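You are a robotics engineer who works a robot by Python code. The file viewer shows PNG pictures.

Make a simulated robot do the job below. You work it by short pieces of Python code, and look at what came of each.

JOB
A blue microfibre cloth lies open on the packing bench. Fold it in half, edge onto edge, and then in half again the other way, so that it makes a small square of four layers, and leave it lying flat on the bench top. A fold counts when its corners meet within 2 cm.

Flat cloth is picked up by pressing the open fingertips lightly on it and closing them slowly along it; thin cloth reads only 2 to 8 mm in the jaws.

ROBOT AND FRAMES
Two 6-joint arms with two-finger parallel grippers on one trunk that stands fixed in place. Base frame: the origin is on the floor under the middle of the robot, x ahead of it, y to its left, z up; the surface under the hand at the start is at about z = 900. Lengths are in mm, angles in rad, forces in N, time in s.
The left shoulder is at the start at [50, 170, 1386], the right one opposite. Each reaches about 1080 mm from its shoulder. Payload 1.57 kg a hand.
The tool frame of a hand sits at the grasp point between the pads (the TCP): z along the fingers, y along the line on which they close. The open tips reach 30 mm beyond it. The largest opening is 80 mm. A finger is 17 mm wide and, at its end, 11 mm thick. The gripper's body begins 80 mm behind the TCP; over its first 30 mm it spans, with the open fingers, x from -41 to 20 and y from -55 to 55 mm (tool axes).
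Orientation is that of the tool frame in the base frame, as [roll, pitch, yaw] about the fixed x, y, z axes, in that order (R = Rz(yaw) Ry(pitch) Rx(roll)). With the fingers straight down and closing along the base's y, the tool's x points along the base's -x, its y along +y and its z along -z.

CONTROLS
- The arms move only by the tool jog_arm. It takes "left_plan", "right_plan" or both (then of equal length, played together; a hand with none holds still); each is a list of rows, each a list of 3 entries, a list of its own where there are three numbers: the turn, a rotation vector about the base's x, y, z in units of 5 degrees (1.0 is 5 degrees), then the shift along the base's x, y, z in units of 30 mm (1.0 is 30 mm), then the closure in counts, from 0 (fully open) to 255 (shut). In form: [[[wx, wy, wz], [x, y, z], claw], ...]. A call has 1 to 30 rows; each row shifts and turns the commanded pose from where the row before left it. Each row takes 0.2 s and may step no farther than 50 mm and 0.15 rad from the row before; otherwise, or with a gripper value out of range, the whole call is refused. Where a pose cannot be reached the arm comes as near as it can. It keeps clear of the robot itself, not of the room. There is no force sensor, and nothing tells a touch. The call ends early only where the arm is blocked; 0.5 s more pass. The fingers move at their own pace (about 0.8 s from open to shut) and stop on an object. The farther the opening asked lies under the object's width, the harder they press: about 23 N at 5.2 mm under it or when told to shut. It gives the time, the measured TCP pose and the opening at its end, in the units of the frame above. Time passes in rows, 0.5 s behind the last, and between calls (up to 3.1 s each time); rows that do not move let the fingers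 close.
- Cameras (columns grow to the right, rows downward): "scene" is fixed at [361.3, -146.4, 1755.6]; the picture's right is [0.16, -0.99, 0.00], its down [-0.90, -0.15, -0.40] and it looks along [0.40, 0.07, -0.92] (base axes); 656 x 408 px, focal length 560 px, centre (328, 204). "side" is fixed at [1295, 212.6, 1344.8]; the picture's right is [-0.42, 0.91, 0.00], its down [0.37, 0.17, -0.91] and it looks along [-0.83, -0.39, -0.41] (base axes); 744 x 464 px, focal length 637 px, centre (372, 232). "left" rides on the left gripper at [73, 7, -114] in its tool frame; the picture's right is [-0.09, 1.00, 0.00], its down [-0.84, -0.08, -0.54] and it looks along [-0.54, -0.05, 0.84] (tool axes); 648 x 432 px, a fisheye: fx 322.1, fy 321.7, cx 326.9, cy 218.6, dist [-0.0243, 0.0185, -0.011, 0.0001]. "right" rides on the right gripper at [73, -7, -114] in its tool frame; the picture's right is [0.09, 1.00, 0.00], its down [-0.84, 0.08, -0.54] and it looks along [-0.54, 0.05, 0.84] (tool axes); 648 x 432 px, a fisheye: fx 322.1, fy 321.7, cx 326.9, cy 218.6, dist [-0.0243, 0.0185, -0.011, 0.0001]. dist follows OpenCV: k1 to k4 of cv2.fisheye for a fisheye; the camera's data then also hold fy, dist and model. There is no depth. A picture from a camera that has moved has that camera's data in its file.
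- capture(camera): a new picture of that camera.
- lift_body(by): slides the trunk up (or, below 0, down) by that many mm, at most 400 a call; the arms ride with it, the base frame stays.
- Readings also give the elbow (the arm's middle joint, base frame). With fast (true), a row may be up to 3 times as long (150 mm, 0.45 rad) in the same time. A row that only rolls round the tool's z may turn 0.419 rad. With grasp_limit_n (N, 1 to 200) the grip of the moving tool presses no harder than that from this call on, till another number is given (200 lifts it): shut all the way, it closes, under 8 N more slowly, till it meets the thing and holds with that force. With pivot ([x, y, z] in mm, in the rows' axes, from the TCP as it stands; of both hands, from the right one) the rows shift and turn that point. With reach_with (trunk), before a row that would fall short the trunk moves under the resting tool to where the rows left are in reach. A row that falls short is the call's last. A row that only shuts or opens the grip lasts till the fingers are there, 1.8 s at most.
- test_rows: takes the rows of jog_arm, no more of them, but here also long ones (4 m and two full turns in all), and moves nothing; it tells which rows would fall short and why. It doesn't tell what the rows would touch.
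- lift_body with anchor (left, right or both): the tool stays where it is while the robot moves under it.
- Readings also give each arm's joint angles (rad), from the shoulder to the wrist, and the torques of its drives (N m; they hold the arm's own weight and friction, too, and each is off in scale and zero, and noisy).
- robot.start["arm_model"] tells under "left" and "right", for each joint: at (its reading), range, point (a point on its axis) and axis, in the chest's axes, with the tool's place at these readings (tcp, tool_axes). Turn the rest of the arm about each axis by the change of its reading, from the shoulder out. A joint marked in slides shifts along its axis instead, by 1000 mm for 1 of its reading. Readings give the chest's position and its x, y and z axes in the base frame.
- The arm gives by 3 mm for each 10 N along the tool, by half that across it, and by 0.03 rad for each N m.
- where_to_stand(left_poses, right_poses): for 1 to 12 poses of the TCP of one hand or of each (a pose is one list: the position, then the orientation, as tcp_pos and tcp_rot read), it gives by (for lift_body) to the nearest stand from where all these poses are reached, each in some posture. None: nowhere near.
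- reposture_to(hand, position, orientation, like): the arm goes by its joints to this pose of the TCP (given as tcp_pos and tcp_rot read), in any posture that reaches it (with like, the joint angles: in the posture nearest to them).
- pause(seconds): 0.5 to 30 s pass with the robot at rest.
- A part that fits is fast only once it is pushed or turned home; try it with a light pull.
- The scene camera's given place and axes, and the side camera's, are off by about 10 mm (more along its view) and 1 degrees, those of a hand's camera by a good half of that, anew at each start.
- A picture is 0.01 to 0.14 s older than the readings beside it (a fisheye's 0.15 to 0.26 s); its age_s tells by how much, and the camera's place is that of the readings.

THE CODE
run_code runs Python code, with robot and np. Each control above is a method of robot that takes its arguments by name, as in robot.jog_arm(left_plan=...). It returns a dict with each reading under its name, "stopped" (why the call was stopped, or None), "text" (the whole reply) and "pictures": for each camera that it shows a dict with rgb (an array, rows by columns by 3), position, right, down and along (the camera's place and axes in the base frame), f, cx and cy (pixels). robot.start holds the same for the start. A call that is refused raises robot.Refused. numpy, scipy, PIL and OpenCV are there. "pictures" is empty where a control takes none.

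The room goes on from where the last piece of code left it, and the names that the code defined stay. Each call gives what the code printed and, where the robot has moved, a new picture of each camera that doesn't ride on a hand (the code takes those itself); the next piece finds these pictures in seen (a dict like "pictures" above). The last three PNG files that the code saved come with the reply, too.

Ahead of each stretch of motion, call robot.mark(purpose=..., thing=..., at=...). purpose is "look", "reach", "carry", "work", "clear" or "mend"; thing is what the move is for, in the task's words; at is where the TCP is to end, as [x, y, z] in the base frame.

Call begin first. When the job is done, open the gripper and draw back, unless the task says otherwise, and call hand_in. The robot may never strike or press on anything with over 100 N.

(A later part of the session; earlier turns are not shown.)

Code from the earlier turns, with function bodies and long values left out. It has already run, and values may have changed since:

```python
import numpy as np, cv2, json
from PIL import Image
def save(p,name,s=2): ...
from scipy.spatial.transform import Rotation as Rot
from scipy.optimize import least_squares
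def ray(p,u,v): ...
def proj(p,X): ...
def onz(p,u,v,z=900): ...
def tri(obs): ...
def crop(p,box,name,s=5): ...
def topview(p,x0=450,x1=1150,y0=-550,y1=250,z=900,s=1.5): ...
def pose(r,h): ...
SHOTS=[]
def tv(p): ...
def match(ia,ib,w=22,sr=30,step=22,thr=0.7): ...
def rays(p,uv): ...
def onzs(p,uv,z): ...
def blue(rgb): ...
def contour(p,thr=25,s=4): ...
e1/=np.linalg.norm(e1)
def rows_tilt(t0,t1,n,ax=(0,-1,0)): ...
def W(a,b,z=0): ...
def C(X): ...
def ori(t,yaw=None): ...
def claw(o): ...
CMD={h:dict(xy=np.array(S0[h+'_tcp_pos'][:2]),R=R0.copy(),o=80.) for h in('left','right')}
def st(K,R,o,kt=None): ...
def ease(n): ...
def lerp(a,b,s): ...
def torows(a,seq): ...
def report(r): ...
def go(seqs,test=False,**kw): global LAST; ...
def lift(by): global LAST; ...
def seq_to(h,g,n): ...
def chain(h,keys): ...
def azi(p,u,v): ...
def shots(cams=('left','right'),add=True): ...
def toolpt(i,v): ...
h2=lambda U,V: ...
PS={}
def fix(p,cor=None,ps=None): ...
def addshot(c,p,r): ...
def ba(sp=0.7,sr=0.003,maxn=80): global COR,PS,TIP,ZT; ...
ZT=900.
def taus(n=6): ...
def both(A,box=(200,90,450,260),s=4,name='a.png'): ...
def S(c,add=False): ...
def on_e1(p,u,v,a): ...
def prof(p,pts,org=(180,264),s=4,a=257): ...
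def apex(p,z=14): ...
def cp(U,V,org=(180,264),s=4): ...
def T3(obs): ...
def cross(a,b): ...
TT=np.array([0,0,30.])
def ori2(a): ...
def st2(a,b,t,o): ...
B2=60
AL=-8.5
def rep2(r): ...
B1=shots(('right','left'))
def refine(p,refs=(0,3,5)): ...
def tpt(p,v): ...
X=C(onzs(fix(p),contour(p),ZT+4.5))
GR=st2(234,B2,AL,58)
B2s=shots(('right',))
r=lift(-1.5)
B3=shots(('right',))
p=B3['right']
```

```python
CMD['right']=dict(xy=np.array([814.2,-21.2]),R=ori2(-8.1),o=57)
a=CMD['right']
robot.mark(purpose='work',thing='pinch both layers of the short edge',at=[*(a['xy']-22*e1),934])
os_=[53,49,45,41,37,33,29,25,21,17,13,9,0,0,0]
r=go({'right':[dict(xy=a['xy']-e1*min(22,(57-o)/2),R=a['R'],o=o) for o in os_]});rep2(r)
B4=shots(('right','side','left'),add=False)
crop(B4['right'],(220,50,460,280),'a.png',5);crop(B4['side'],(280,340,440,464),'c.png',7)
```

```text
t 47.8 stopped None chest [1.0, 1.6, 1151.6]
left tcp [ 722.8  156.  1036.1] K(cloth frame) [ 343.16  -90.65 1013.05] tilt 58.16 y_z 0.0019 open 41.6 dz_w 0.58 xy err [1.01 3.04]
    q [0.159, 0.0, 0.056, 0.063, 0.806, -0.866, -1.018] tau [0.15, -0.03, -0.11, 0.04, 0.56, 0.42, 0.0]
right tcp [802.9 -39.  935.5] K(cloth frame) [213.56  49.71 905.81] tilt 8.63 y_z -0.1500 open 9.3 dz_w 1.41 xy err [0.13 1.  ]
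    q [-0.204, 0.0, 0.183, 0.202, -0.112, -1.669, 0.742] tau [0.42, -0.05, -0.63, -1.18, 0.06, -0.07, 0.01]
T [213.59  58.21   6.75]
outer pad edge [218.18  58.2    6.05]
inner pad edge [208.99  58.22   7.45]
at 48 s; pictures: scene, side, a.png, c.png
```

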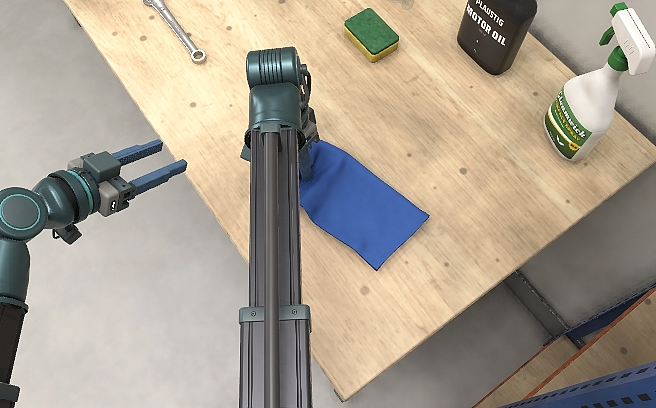

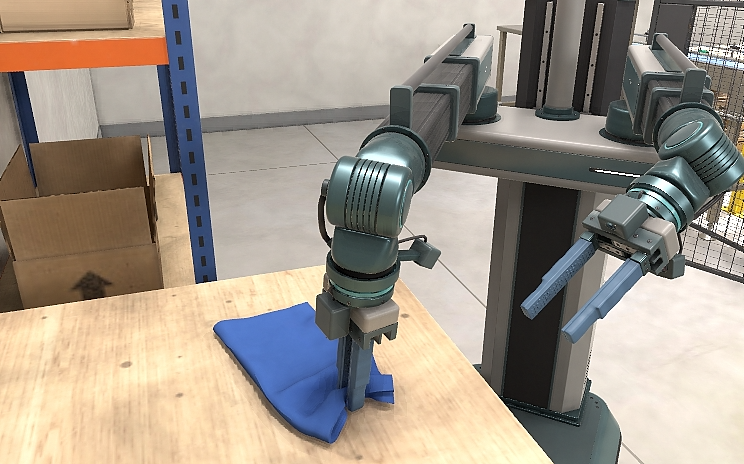

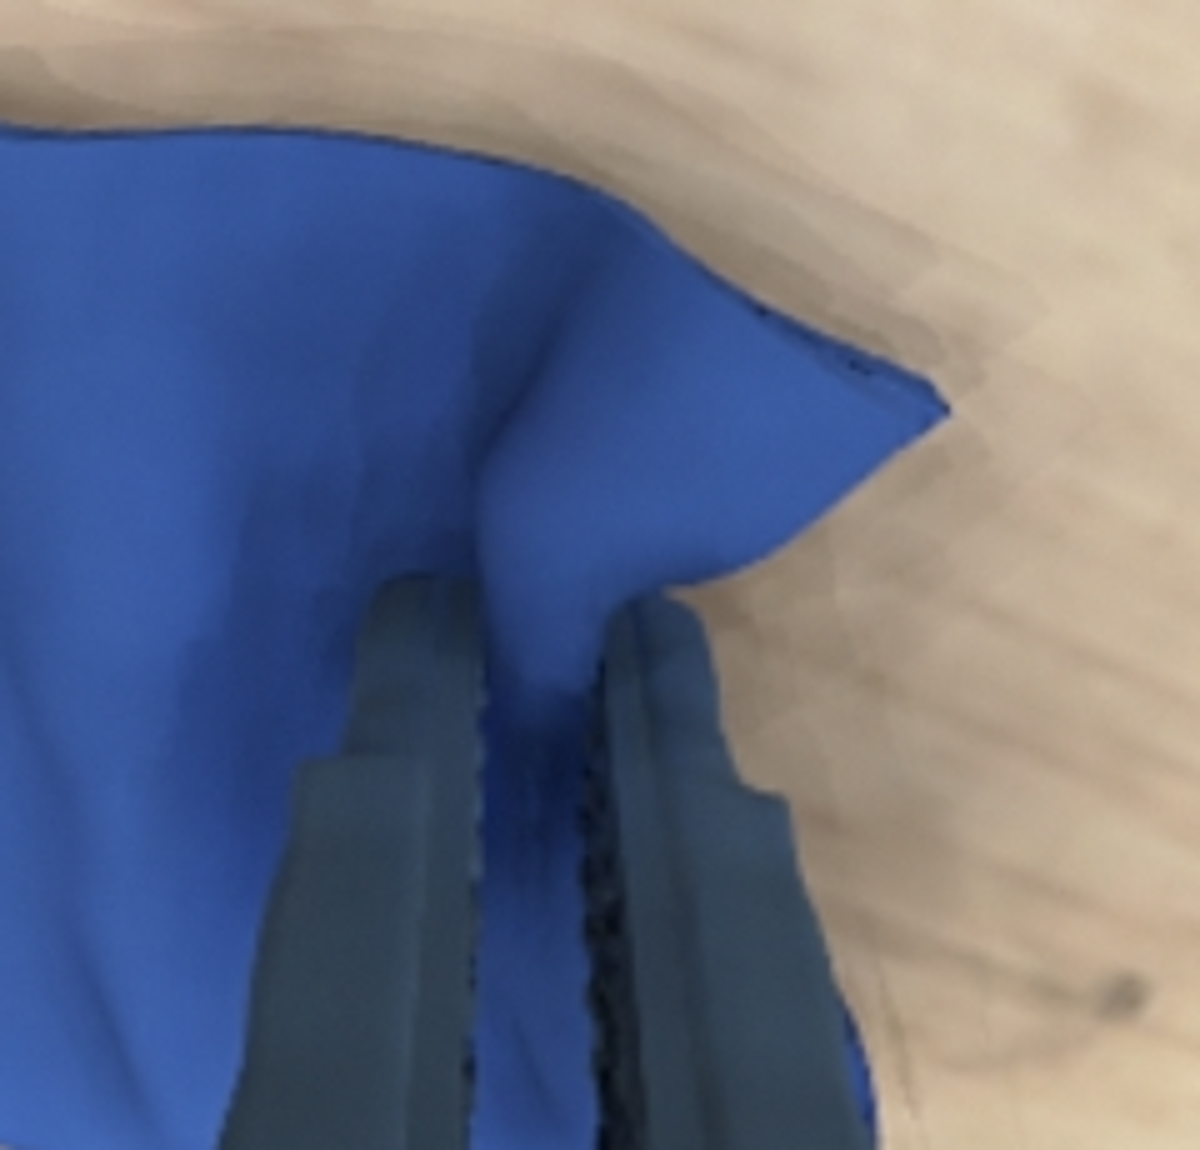

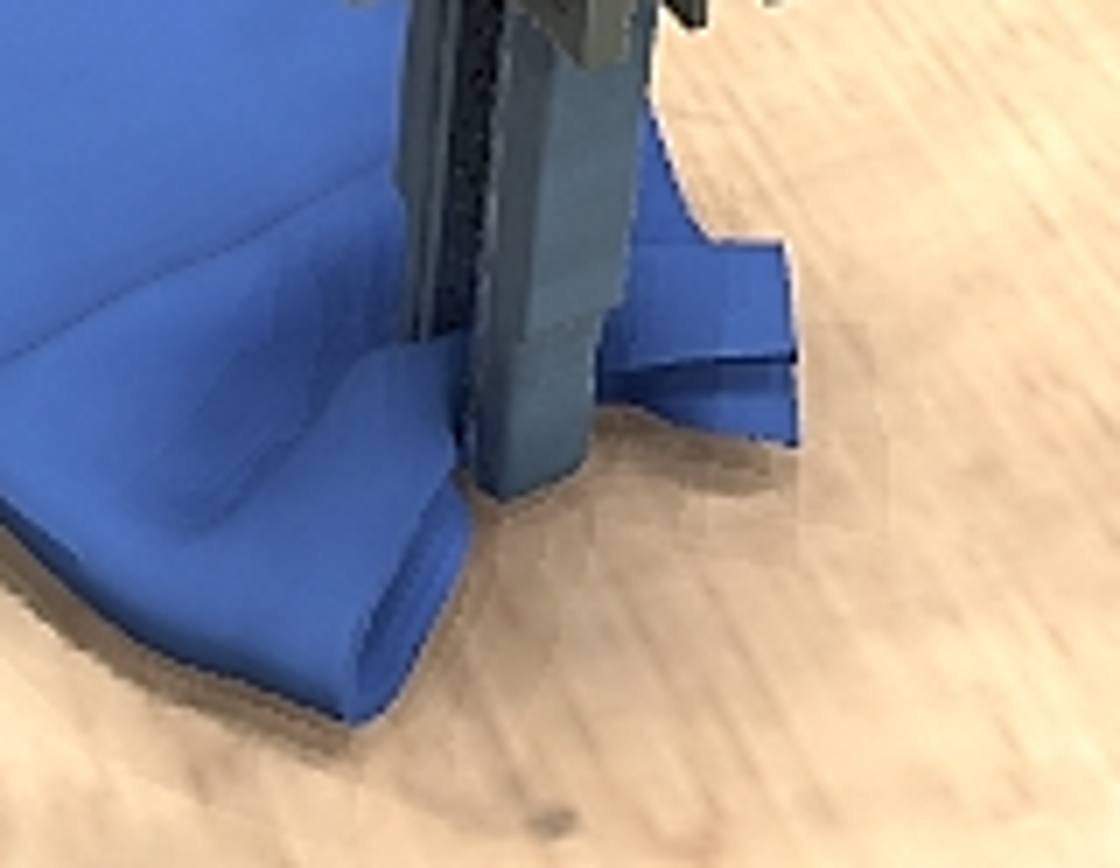

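```python
robot.mark(purpose='work',thing='second fold of the cloth',at=[*CMD['right']['xy'],975])
r=lift(40);rep2(r)
B5=shots(('right','side','left','scene'),add=False)
save(B5['right'],'right.png');crop(B5['side'],(190,280,440,464),'c.png',5);crop(B5['left'],(60,60,360,260),'a.png',4)
```

```text
t 48.9 stopped None chest [1.9, 0.4, 1192.6]
left tcp [ 722.7  154.4 1075.1] K(cloth frame) [ 341.71  -89.86 1052.09] tilt 58.27 y_z 0.0019 open 41.6 dz_w -1.80 xy err [0.91 1.44]
    q [0.159, 0.0, 0.056, 0.061, 0.808, -0.864, -1.019] tau [0.43, -0.04, -0.27, -0.34, 0.68, 0.47, -0.05]
right tcp [803.5 -40.4 972.5] K(cloth frame) [212.75  50.94 942.8 ] tilt 8.52 y_z -0.1480 open 8.6 dz_w -2.53 xy err [ 0.73 -0.4 ]
    q [-0.202, 0.0, 0.182, 0.202, -0.112, -1.667, 0.744] tau [-0.22, -0.06, -0.06, 0.08, -0.11, -0.14, 0.02]
T [212.76  59.44  43.74]
outer pad edge [217.01  59.44  43.11]
inner pad edge [208.51  59.45  44.38]
at 49 s; pictures: scene, side, right.png, c.png, a.png
```

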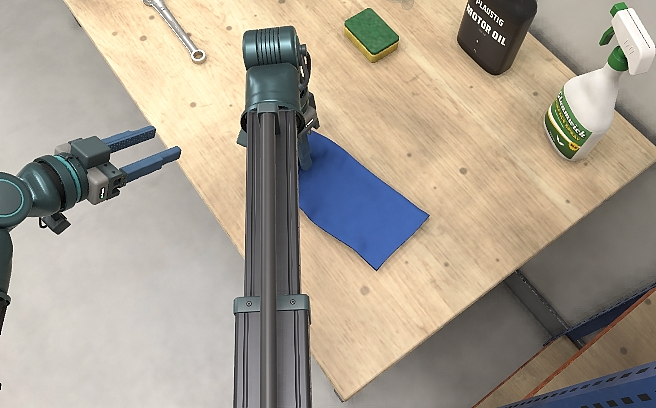

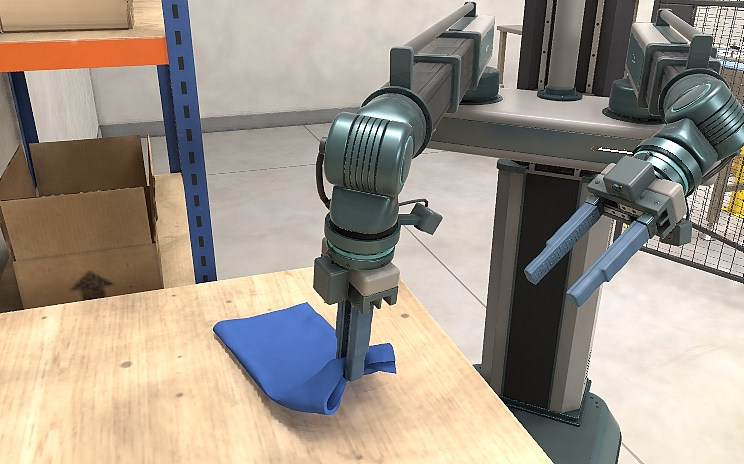

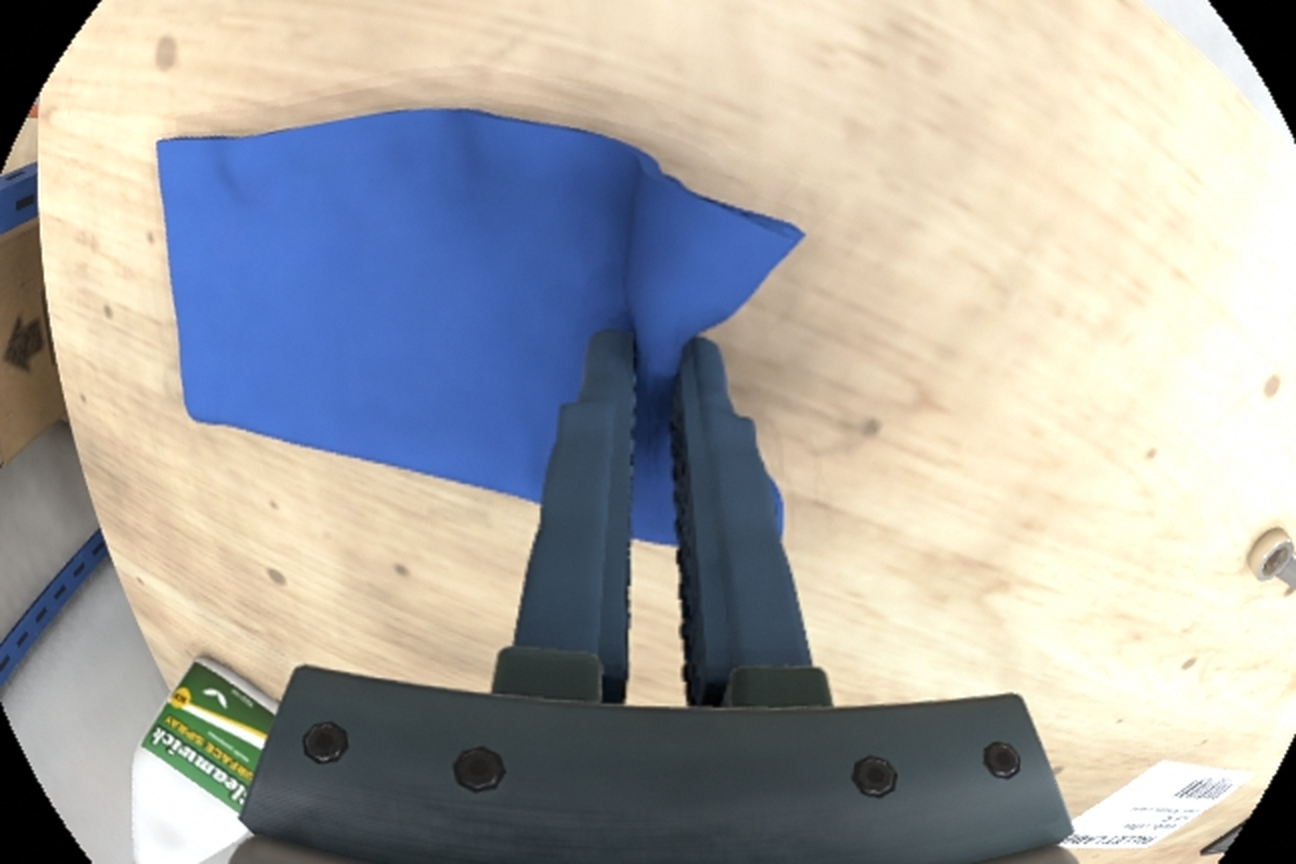

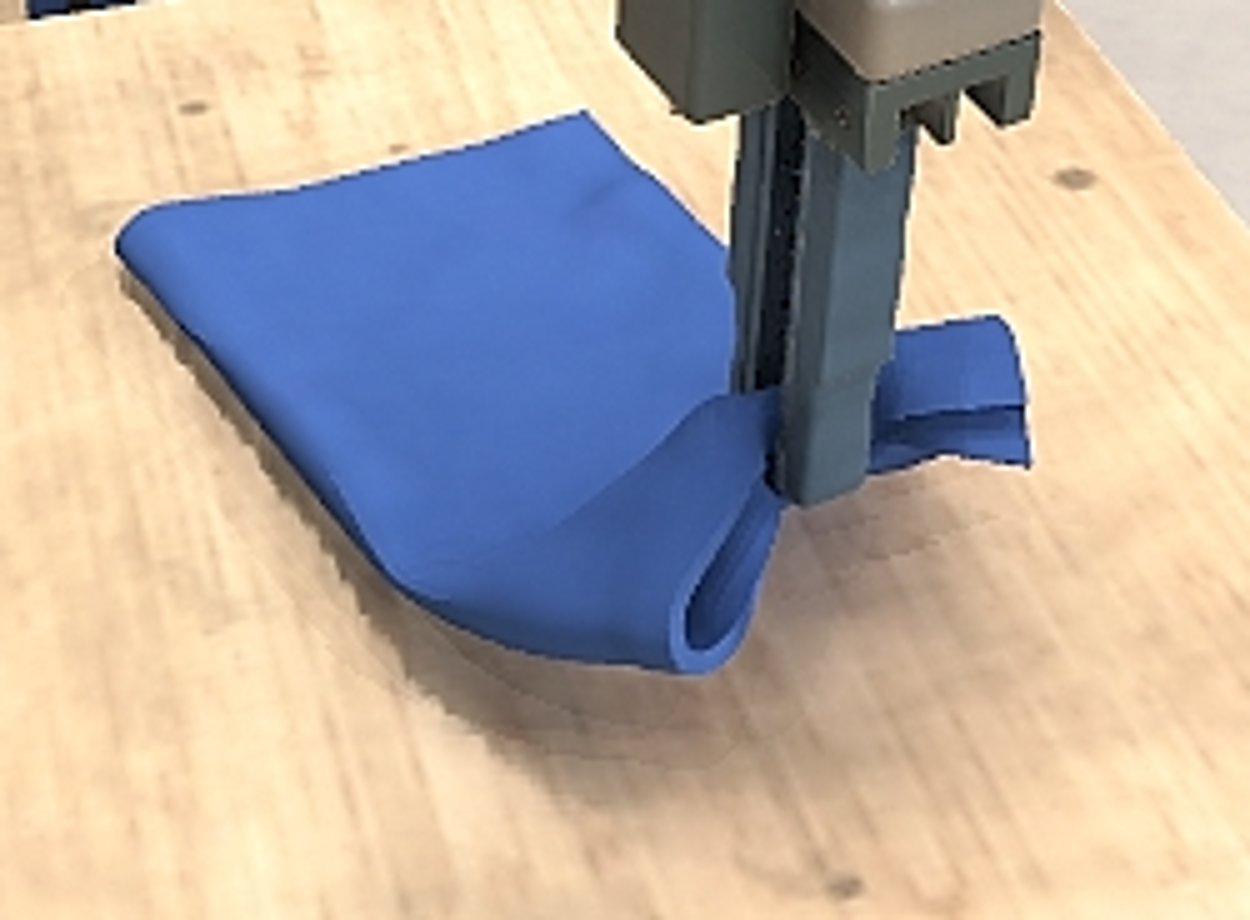

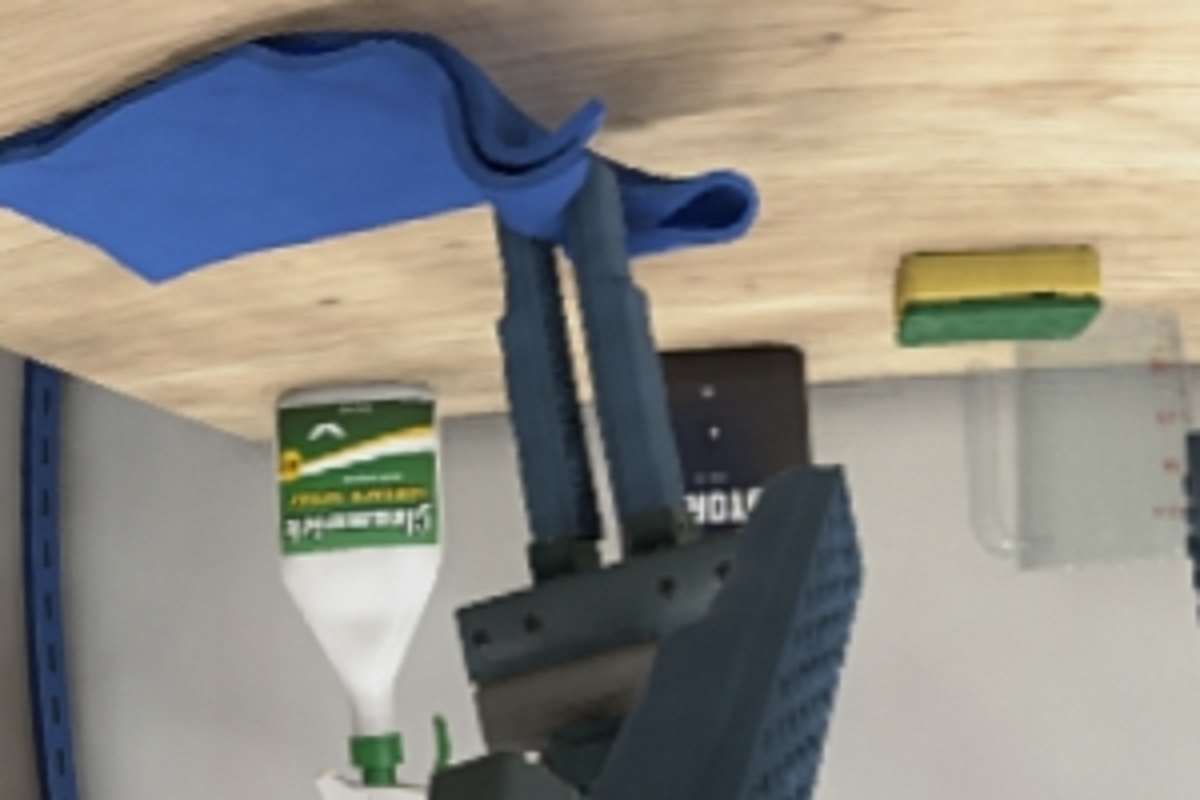

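```python
def outline(p,z=12):
    X=C(onzs(fix(p),contour(p),ZT+z));return X
X=outline(B5['scene'])
print('N edge',[(b,X[abs(X[:,1]-b)<2,0].min().round(1)) for b in range(12,135,20)])
print('sides',[(a,X[abs(X[:,0]-a)<2,1].min().round(1),X[abs(X[:,0]-a)<2,1].max().round(1)) for a in range(15,135,20)])
T2=45;t0=-8.1
T0=C(np.r_[CMD['right']['xy'],0]+CMD['right']['R']@TT);print(T0)
sq=[]
zt=lambda t:250*(np.cos(np.radians(t0))-np.cos(np.radians(t)))
for s in ease(18):
    t=t0+(T2-t0)*np.sin(s*np.pi/2*0.9)/np.sin(np.pi/2*0.9)
    f=max(0,zt(t)/zt(T2))
    u=(T0[0]-110)*(0.5*f+0.35*s**3+0.15*s)
    sq.append(st2(T0[0]-u,T0[1],t,0))
robot.mark(purpose='work',thing='second fold of the cloth',at=[*sq[-1]['xy'],1035])
r=go({'right':sq});rep2(r)
B6=shots(('right','side','left','scene'),add=False)
save(B6['right'],'right.png');crop(B6['side'],(170,230,420,440),'c.png',5);crop(B6['left'],(20,40,320,240),'a.png',4)
```

```text
N edge [(12, np.float64(11.1)), (32, np.float64(10.6)), (52, np.float64(8.8)), (72, np.float64(6.4)), (92, np.float64(4.2)), (112, np.float64(3.4)), (132, np.float64(3.5))]
sides [(15, np.float64(3.7), np.float64(133.3)), (35, np.float64(5.3), np.float64(132.8)), (55, np.float64(6.9), np.float64(133.6)), (75, np.float64(6.1), np.float64(133.3)), (95, np.float64(4.2), np.float64(133.5)), (115, np.float64(2.1), np.float64(133.4))]
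[212.94  58.49 -29.7 ]
t 53.2 stopped None chest [1.6, 0.0, 1192.6]
left tcp [ 722.5  154.  1075.4] K(cloth frame) [ 341.33  -89.8  1052.41] tilt 58.33 y_z 0.0029 open 41.6 dz_w -1.69 xy err [0.71 1.04]
    q [0.159, 0.0, 0.056, 0.061, 0.808, -0.864, -1.019] tau [-0.03, -0.03, -0.15, -0.14, 0.58, 0.39, 0.0]
right tcp [ 735.9 -149.6 1034.9] K(cloth frame) [ 109.9    49.8  1013.59] tilt 44.78 y_z 0.7044 open 8.4 dz_w -1.55 xy err [-0.2   0.11]
    q [0.183, 0.0, 0.098, 0.117, 0.747, -1.316, 0.262] tau [-0.11, -0.05, -0.09, -0.11, 0.6, 0.17, 0.01]
T [109.91  58.3  114.52]
outer pad edge [112.89  58.29 117.48]
inner pad edge [106.93  58.31 111.56]
at 53 s; pictures: scene, side, right.png, c.png, a.png
```

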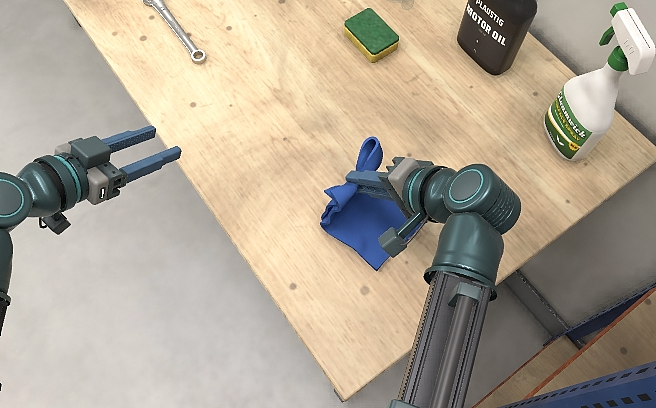

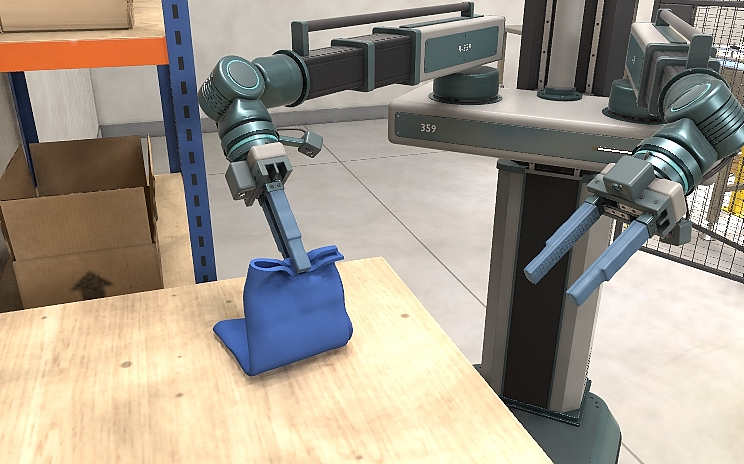

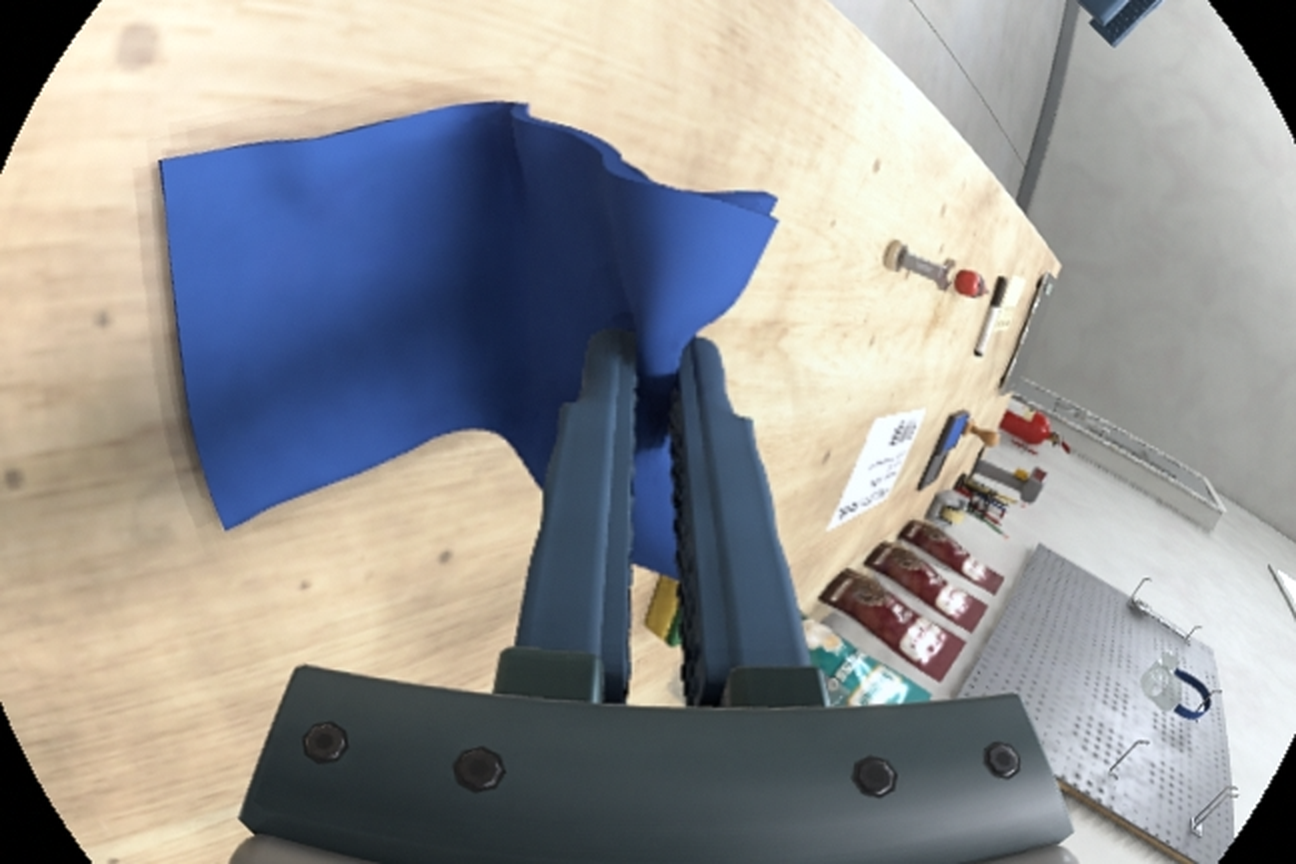

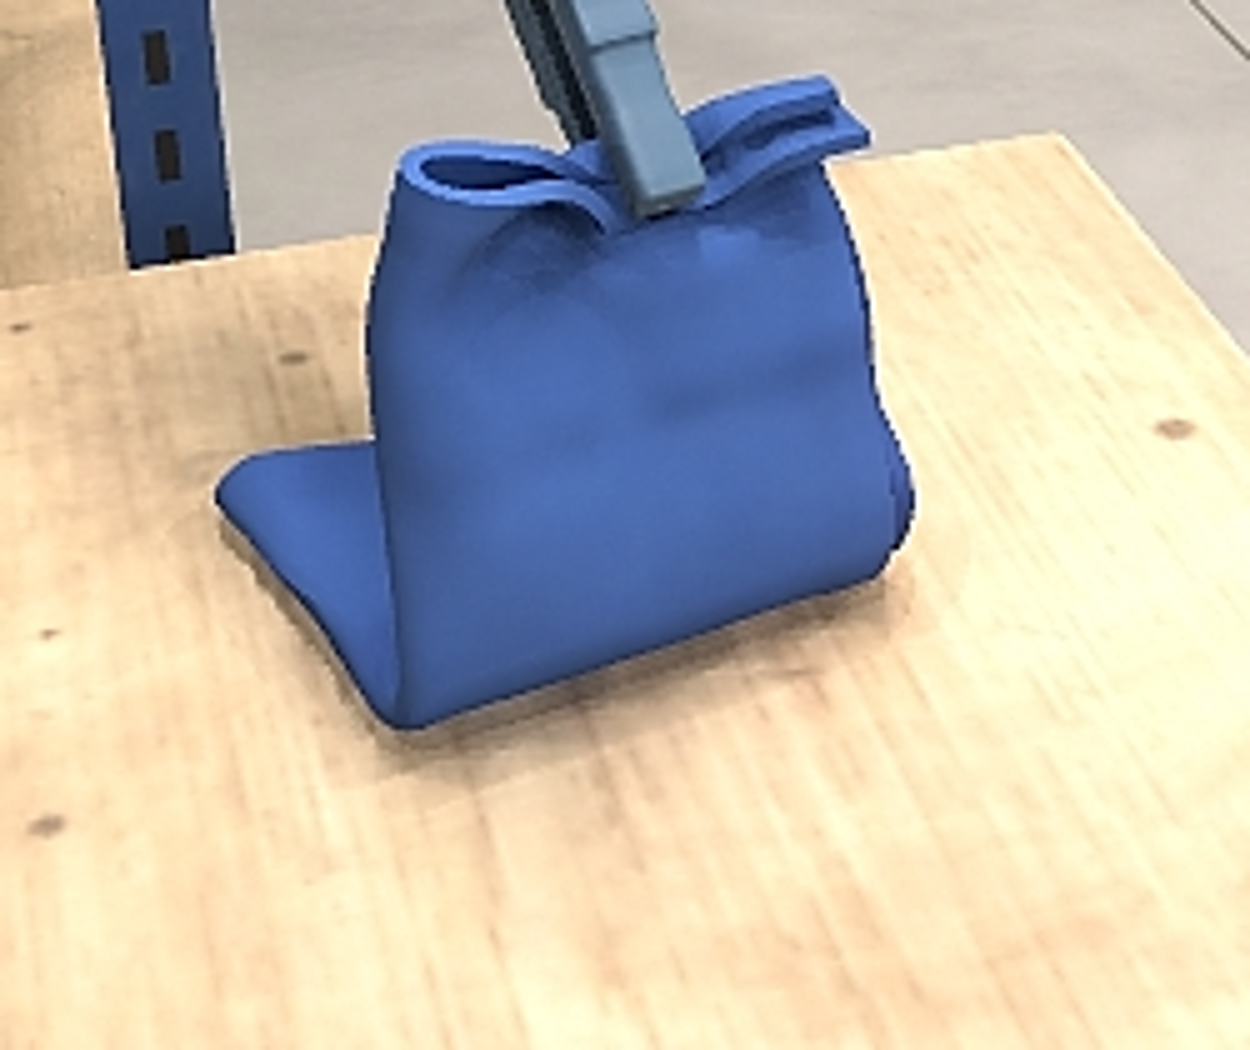

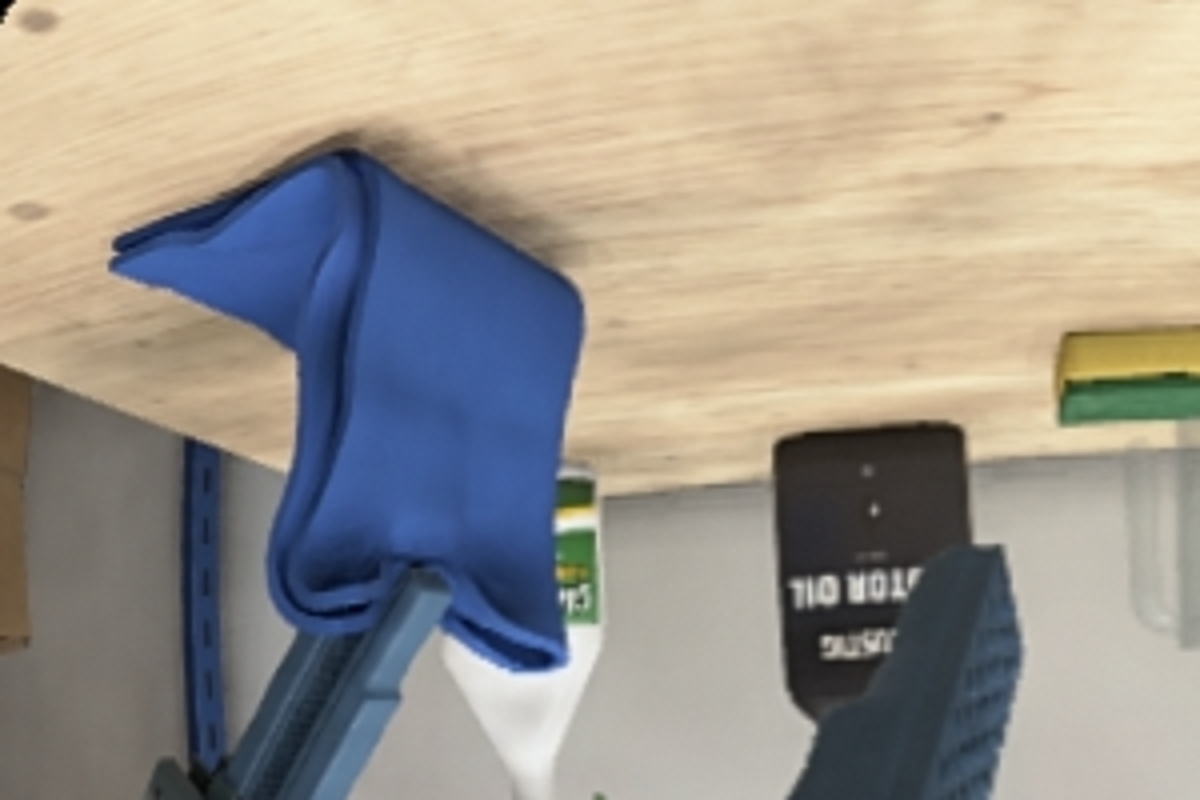

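```python
robot.mark(purpose='work',thing='second fold of the cloth',at=[*CMD['right']['xy'],970])
r=lift(-64);rep2(r)
def look(names=True):
    global B
    B=shots(('right','side','left','scene'),add=False)
    save(B['right'],'right.png');crop(B['side'],(190,260,400,430),'c.png',6)
    im=Image.fromarray(B['left']['rgb']).crop((20,60,260,240)).rotate(180);im.resize((1200,900),Image.BICUBIC).save('a.png')
    X=outline(B['scene'],20)
    print('e1 max',[(b,X[abs(X[:,1]-b)<2,0].max().round(1)) for b in range(10,135,15) if (abs(X[:,1]-b)<2).any()])
look()
```

```text
t 54.5 stopped None chest [0.9, 0.6, 1128.2]
left tcp [ 723.8  154.2 1011.7] K(cloth frame) [342.18 -88.82 988.69] tilt 58.27 y_z 0.0029 open 41.6 dz_w -0.80 xy err [2.01 1.24]
    q [0.159, 0.0, 0.056, 0.063, 0.806, -0.866, -1.018] tau [-0.48, -0.04, 0.17, 0.22, 0.48, 0.33, 0.04]
right tcp [ 736.7 -149.7  971.1] K(cloth frame) [110.23  50.53 949.79] tilt 44.78 y_z 0.7044 open 8.4 dz_w -0.95 xy err [0.6  0.01]
    q [0.182, 0.0, 0.098, 0.117, 0.745, -1.316, 0.264] tau [-0.36, -0.06, -0.02, -0.21, 0.53, 0.18, 0.04]
T [110.24  59.03  50.72]
outer pad edge [113.22  59.03  53.68]
inner pad edge [107.26  59.04  47.76]
e1 max [(10, np.float64(157.8)), (25, np.float64(159.6)), (40, np.float64(159.1)), (55, np.float64(159.0)), (70, np.float64(159.1)), (85, np.float64(158.9)), (100, np.float64(158.5)), (115, np.float64(156.8)), (130, np.float64(148.8))]
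at 54 s; pictures: scene, side, right.png, c.png, a.png
```

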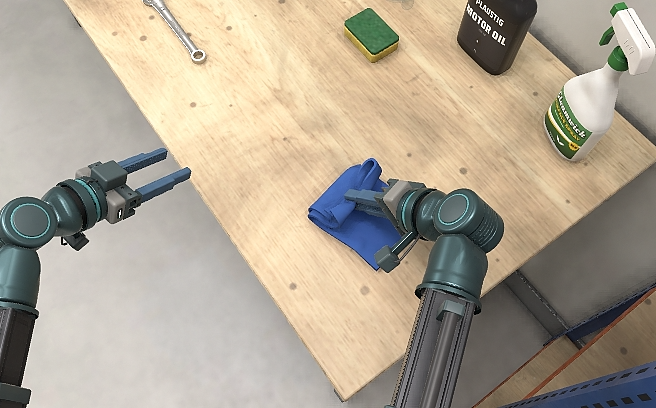

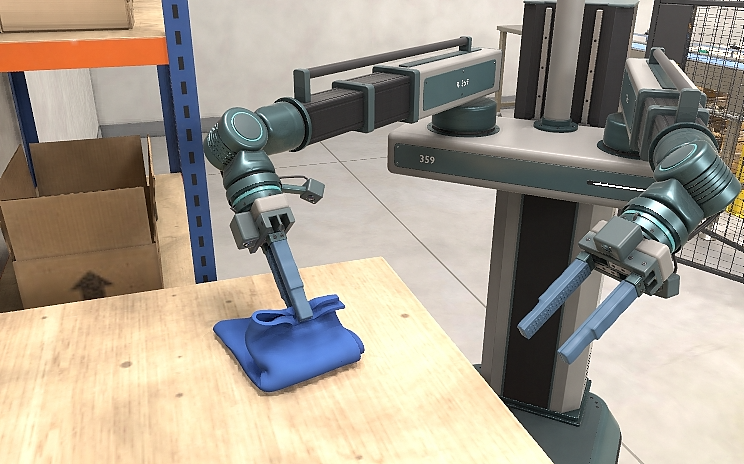

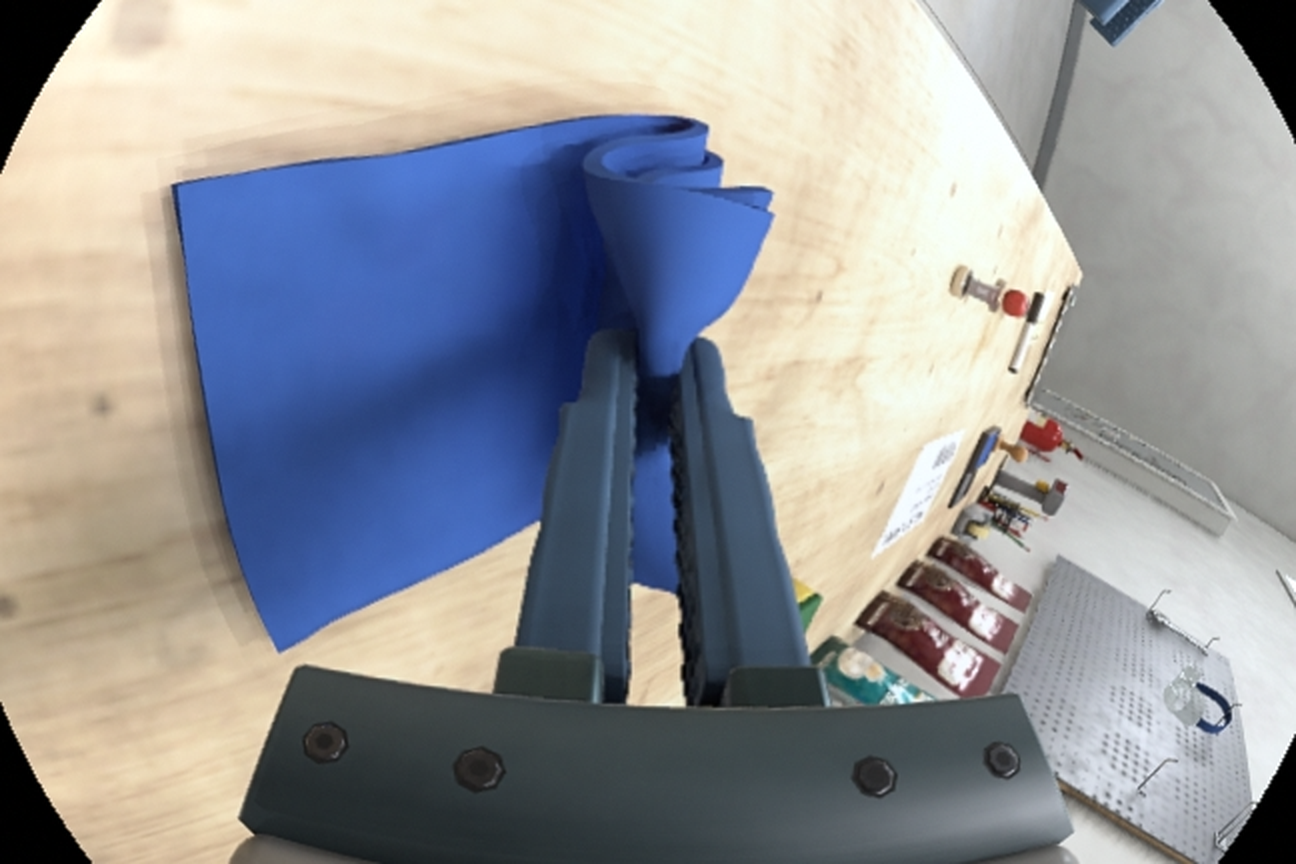

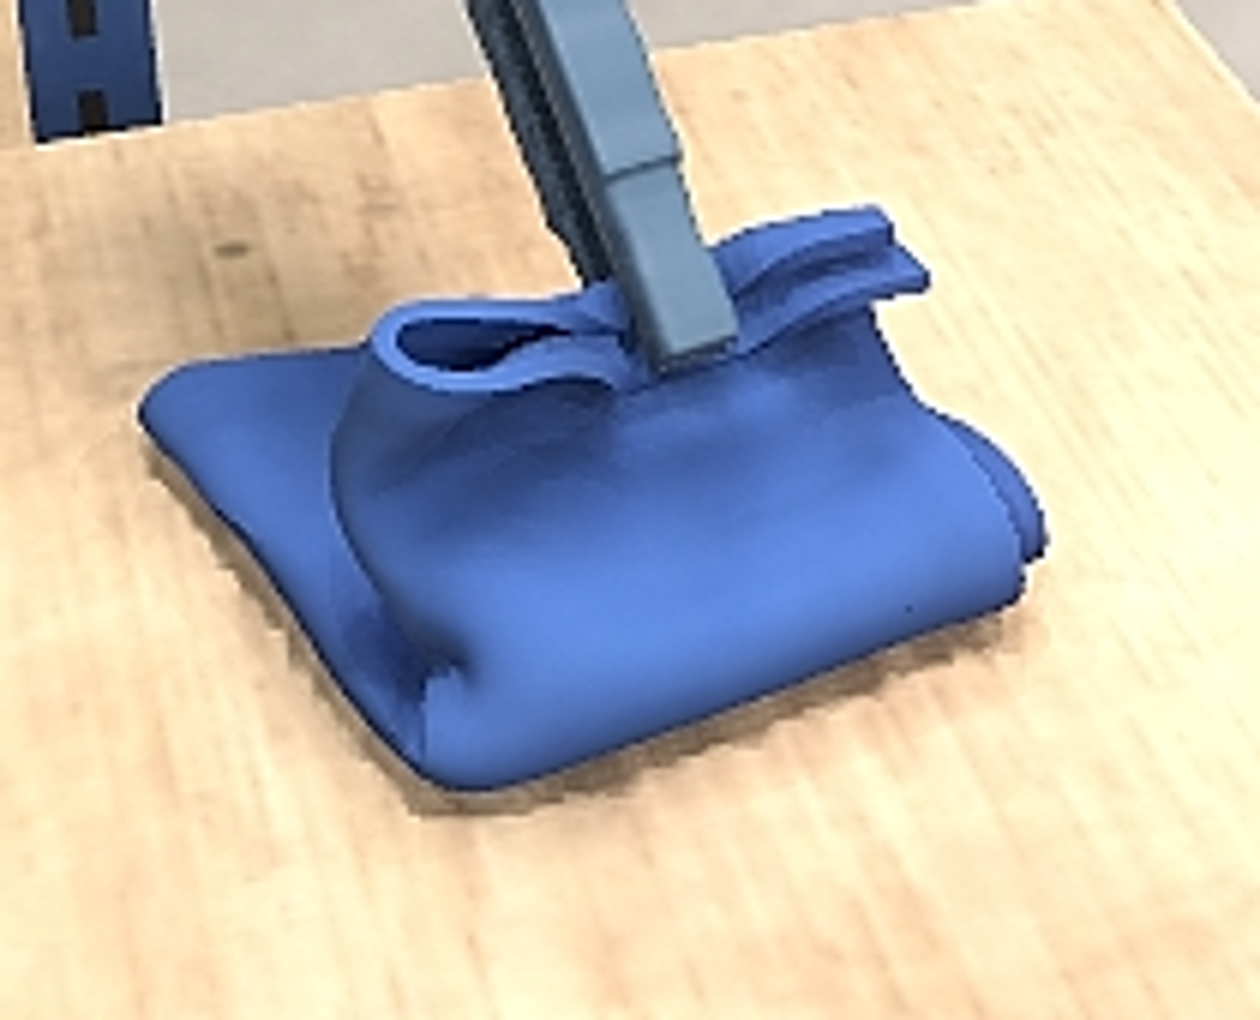

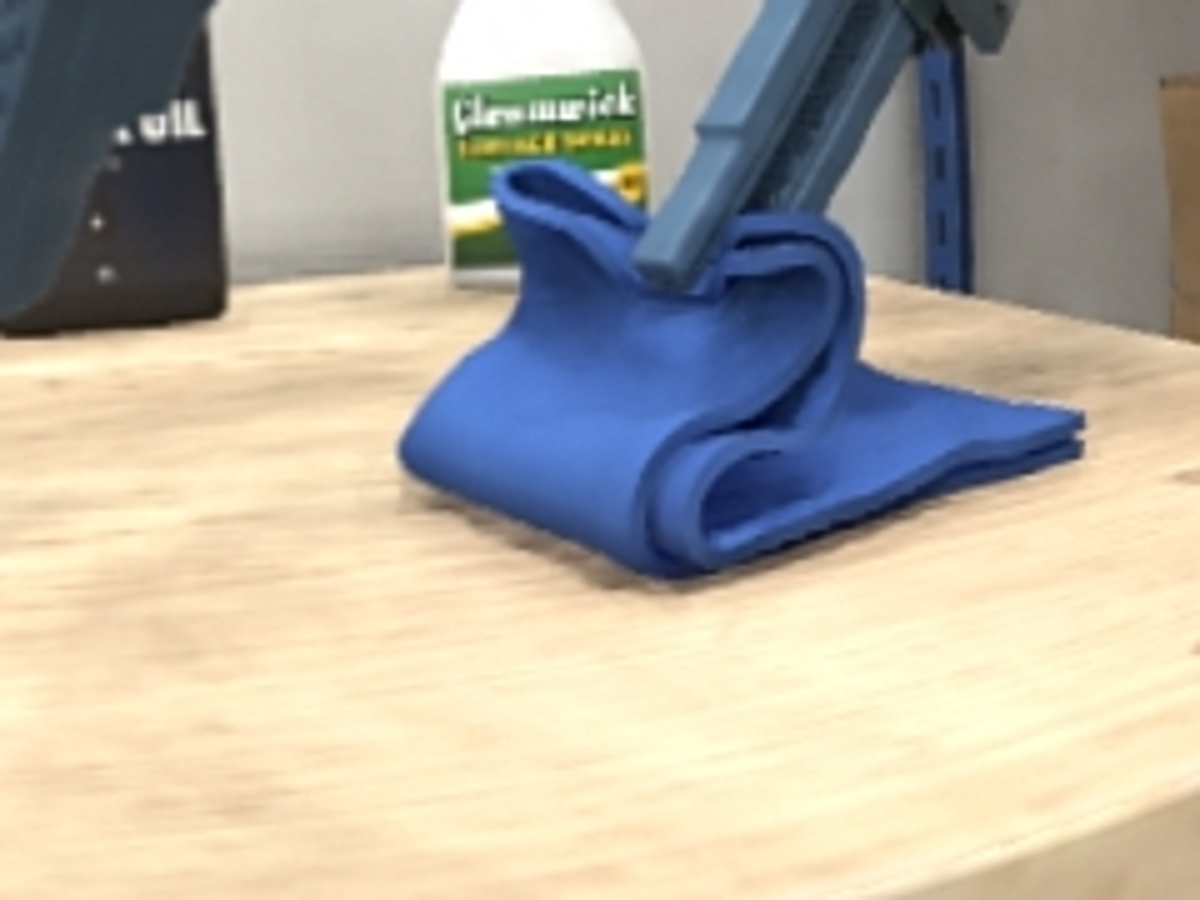

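```python
g=st2(62,T0[1],T2,0)
robot.mark(purpose='work',thing='second fold of the cloth',at=[*g['xy'],970])
r=go({'right':seq_to('right',g,10)});rep2(r)
look()
```

```text
t 56.7 stopped None chest [0.9, 0.5, 1128.2]
left tcp [ 723.9  154.  1011.5] K(cloth frame) [342.05 -88.72 988.41] tilt 58.04 y_z 0.0024 open 41.6 dz_w -0.25 xy err [2.11 1.04]
    q [0.159, 0.0, 0.056, 0.063, 0.806, -0.866, -1.018] tau [-0.04, -0.03, -0.23, -0.27, 0.57, 0.41, -0.01]
right tcp [ 712.4 -190.8  971.8] K(cloth frame) [ 62.53  51.11 950.53] tilt 44.90 y_z 0.7058 open 8.4 dz_w -0.56 xy err [ 1.23 -0.08]
    q [0.258, 0.0, 0.091, 0.108, 0.761, -1.367, 0.206] tau [0.11, -0.05, -0.06, -0.55, 0.62, 0.09, -0.02]
T [62.54 59.61 51.46]
outer pad edge [65.51 59.61 54.42]
inner pad edge [59.56 59.62 48.5 ]
e1 max [(10, np.float64(135.6)), (25, np.float64(136.3)), (40, np.float64(135.2)), (55, np.float64(135.4)), (70, np.float64(135.2)), (85, np.float64(135.5)), (100, np.float64(134.9)), (115, np.float64(134.1)), (130, np.float64(130.4))]
at 57 s; pictures: scene, side, right.png, c.png, a.png
```

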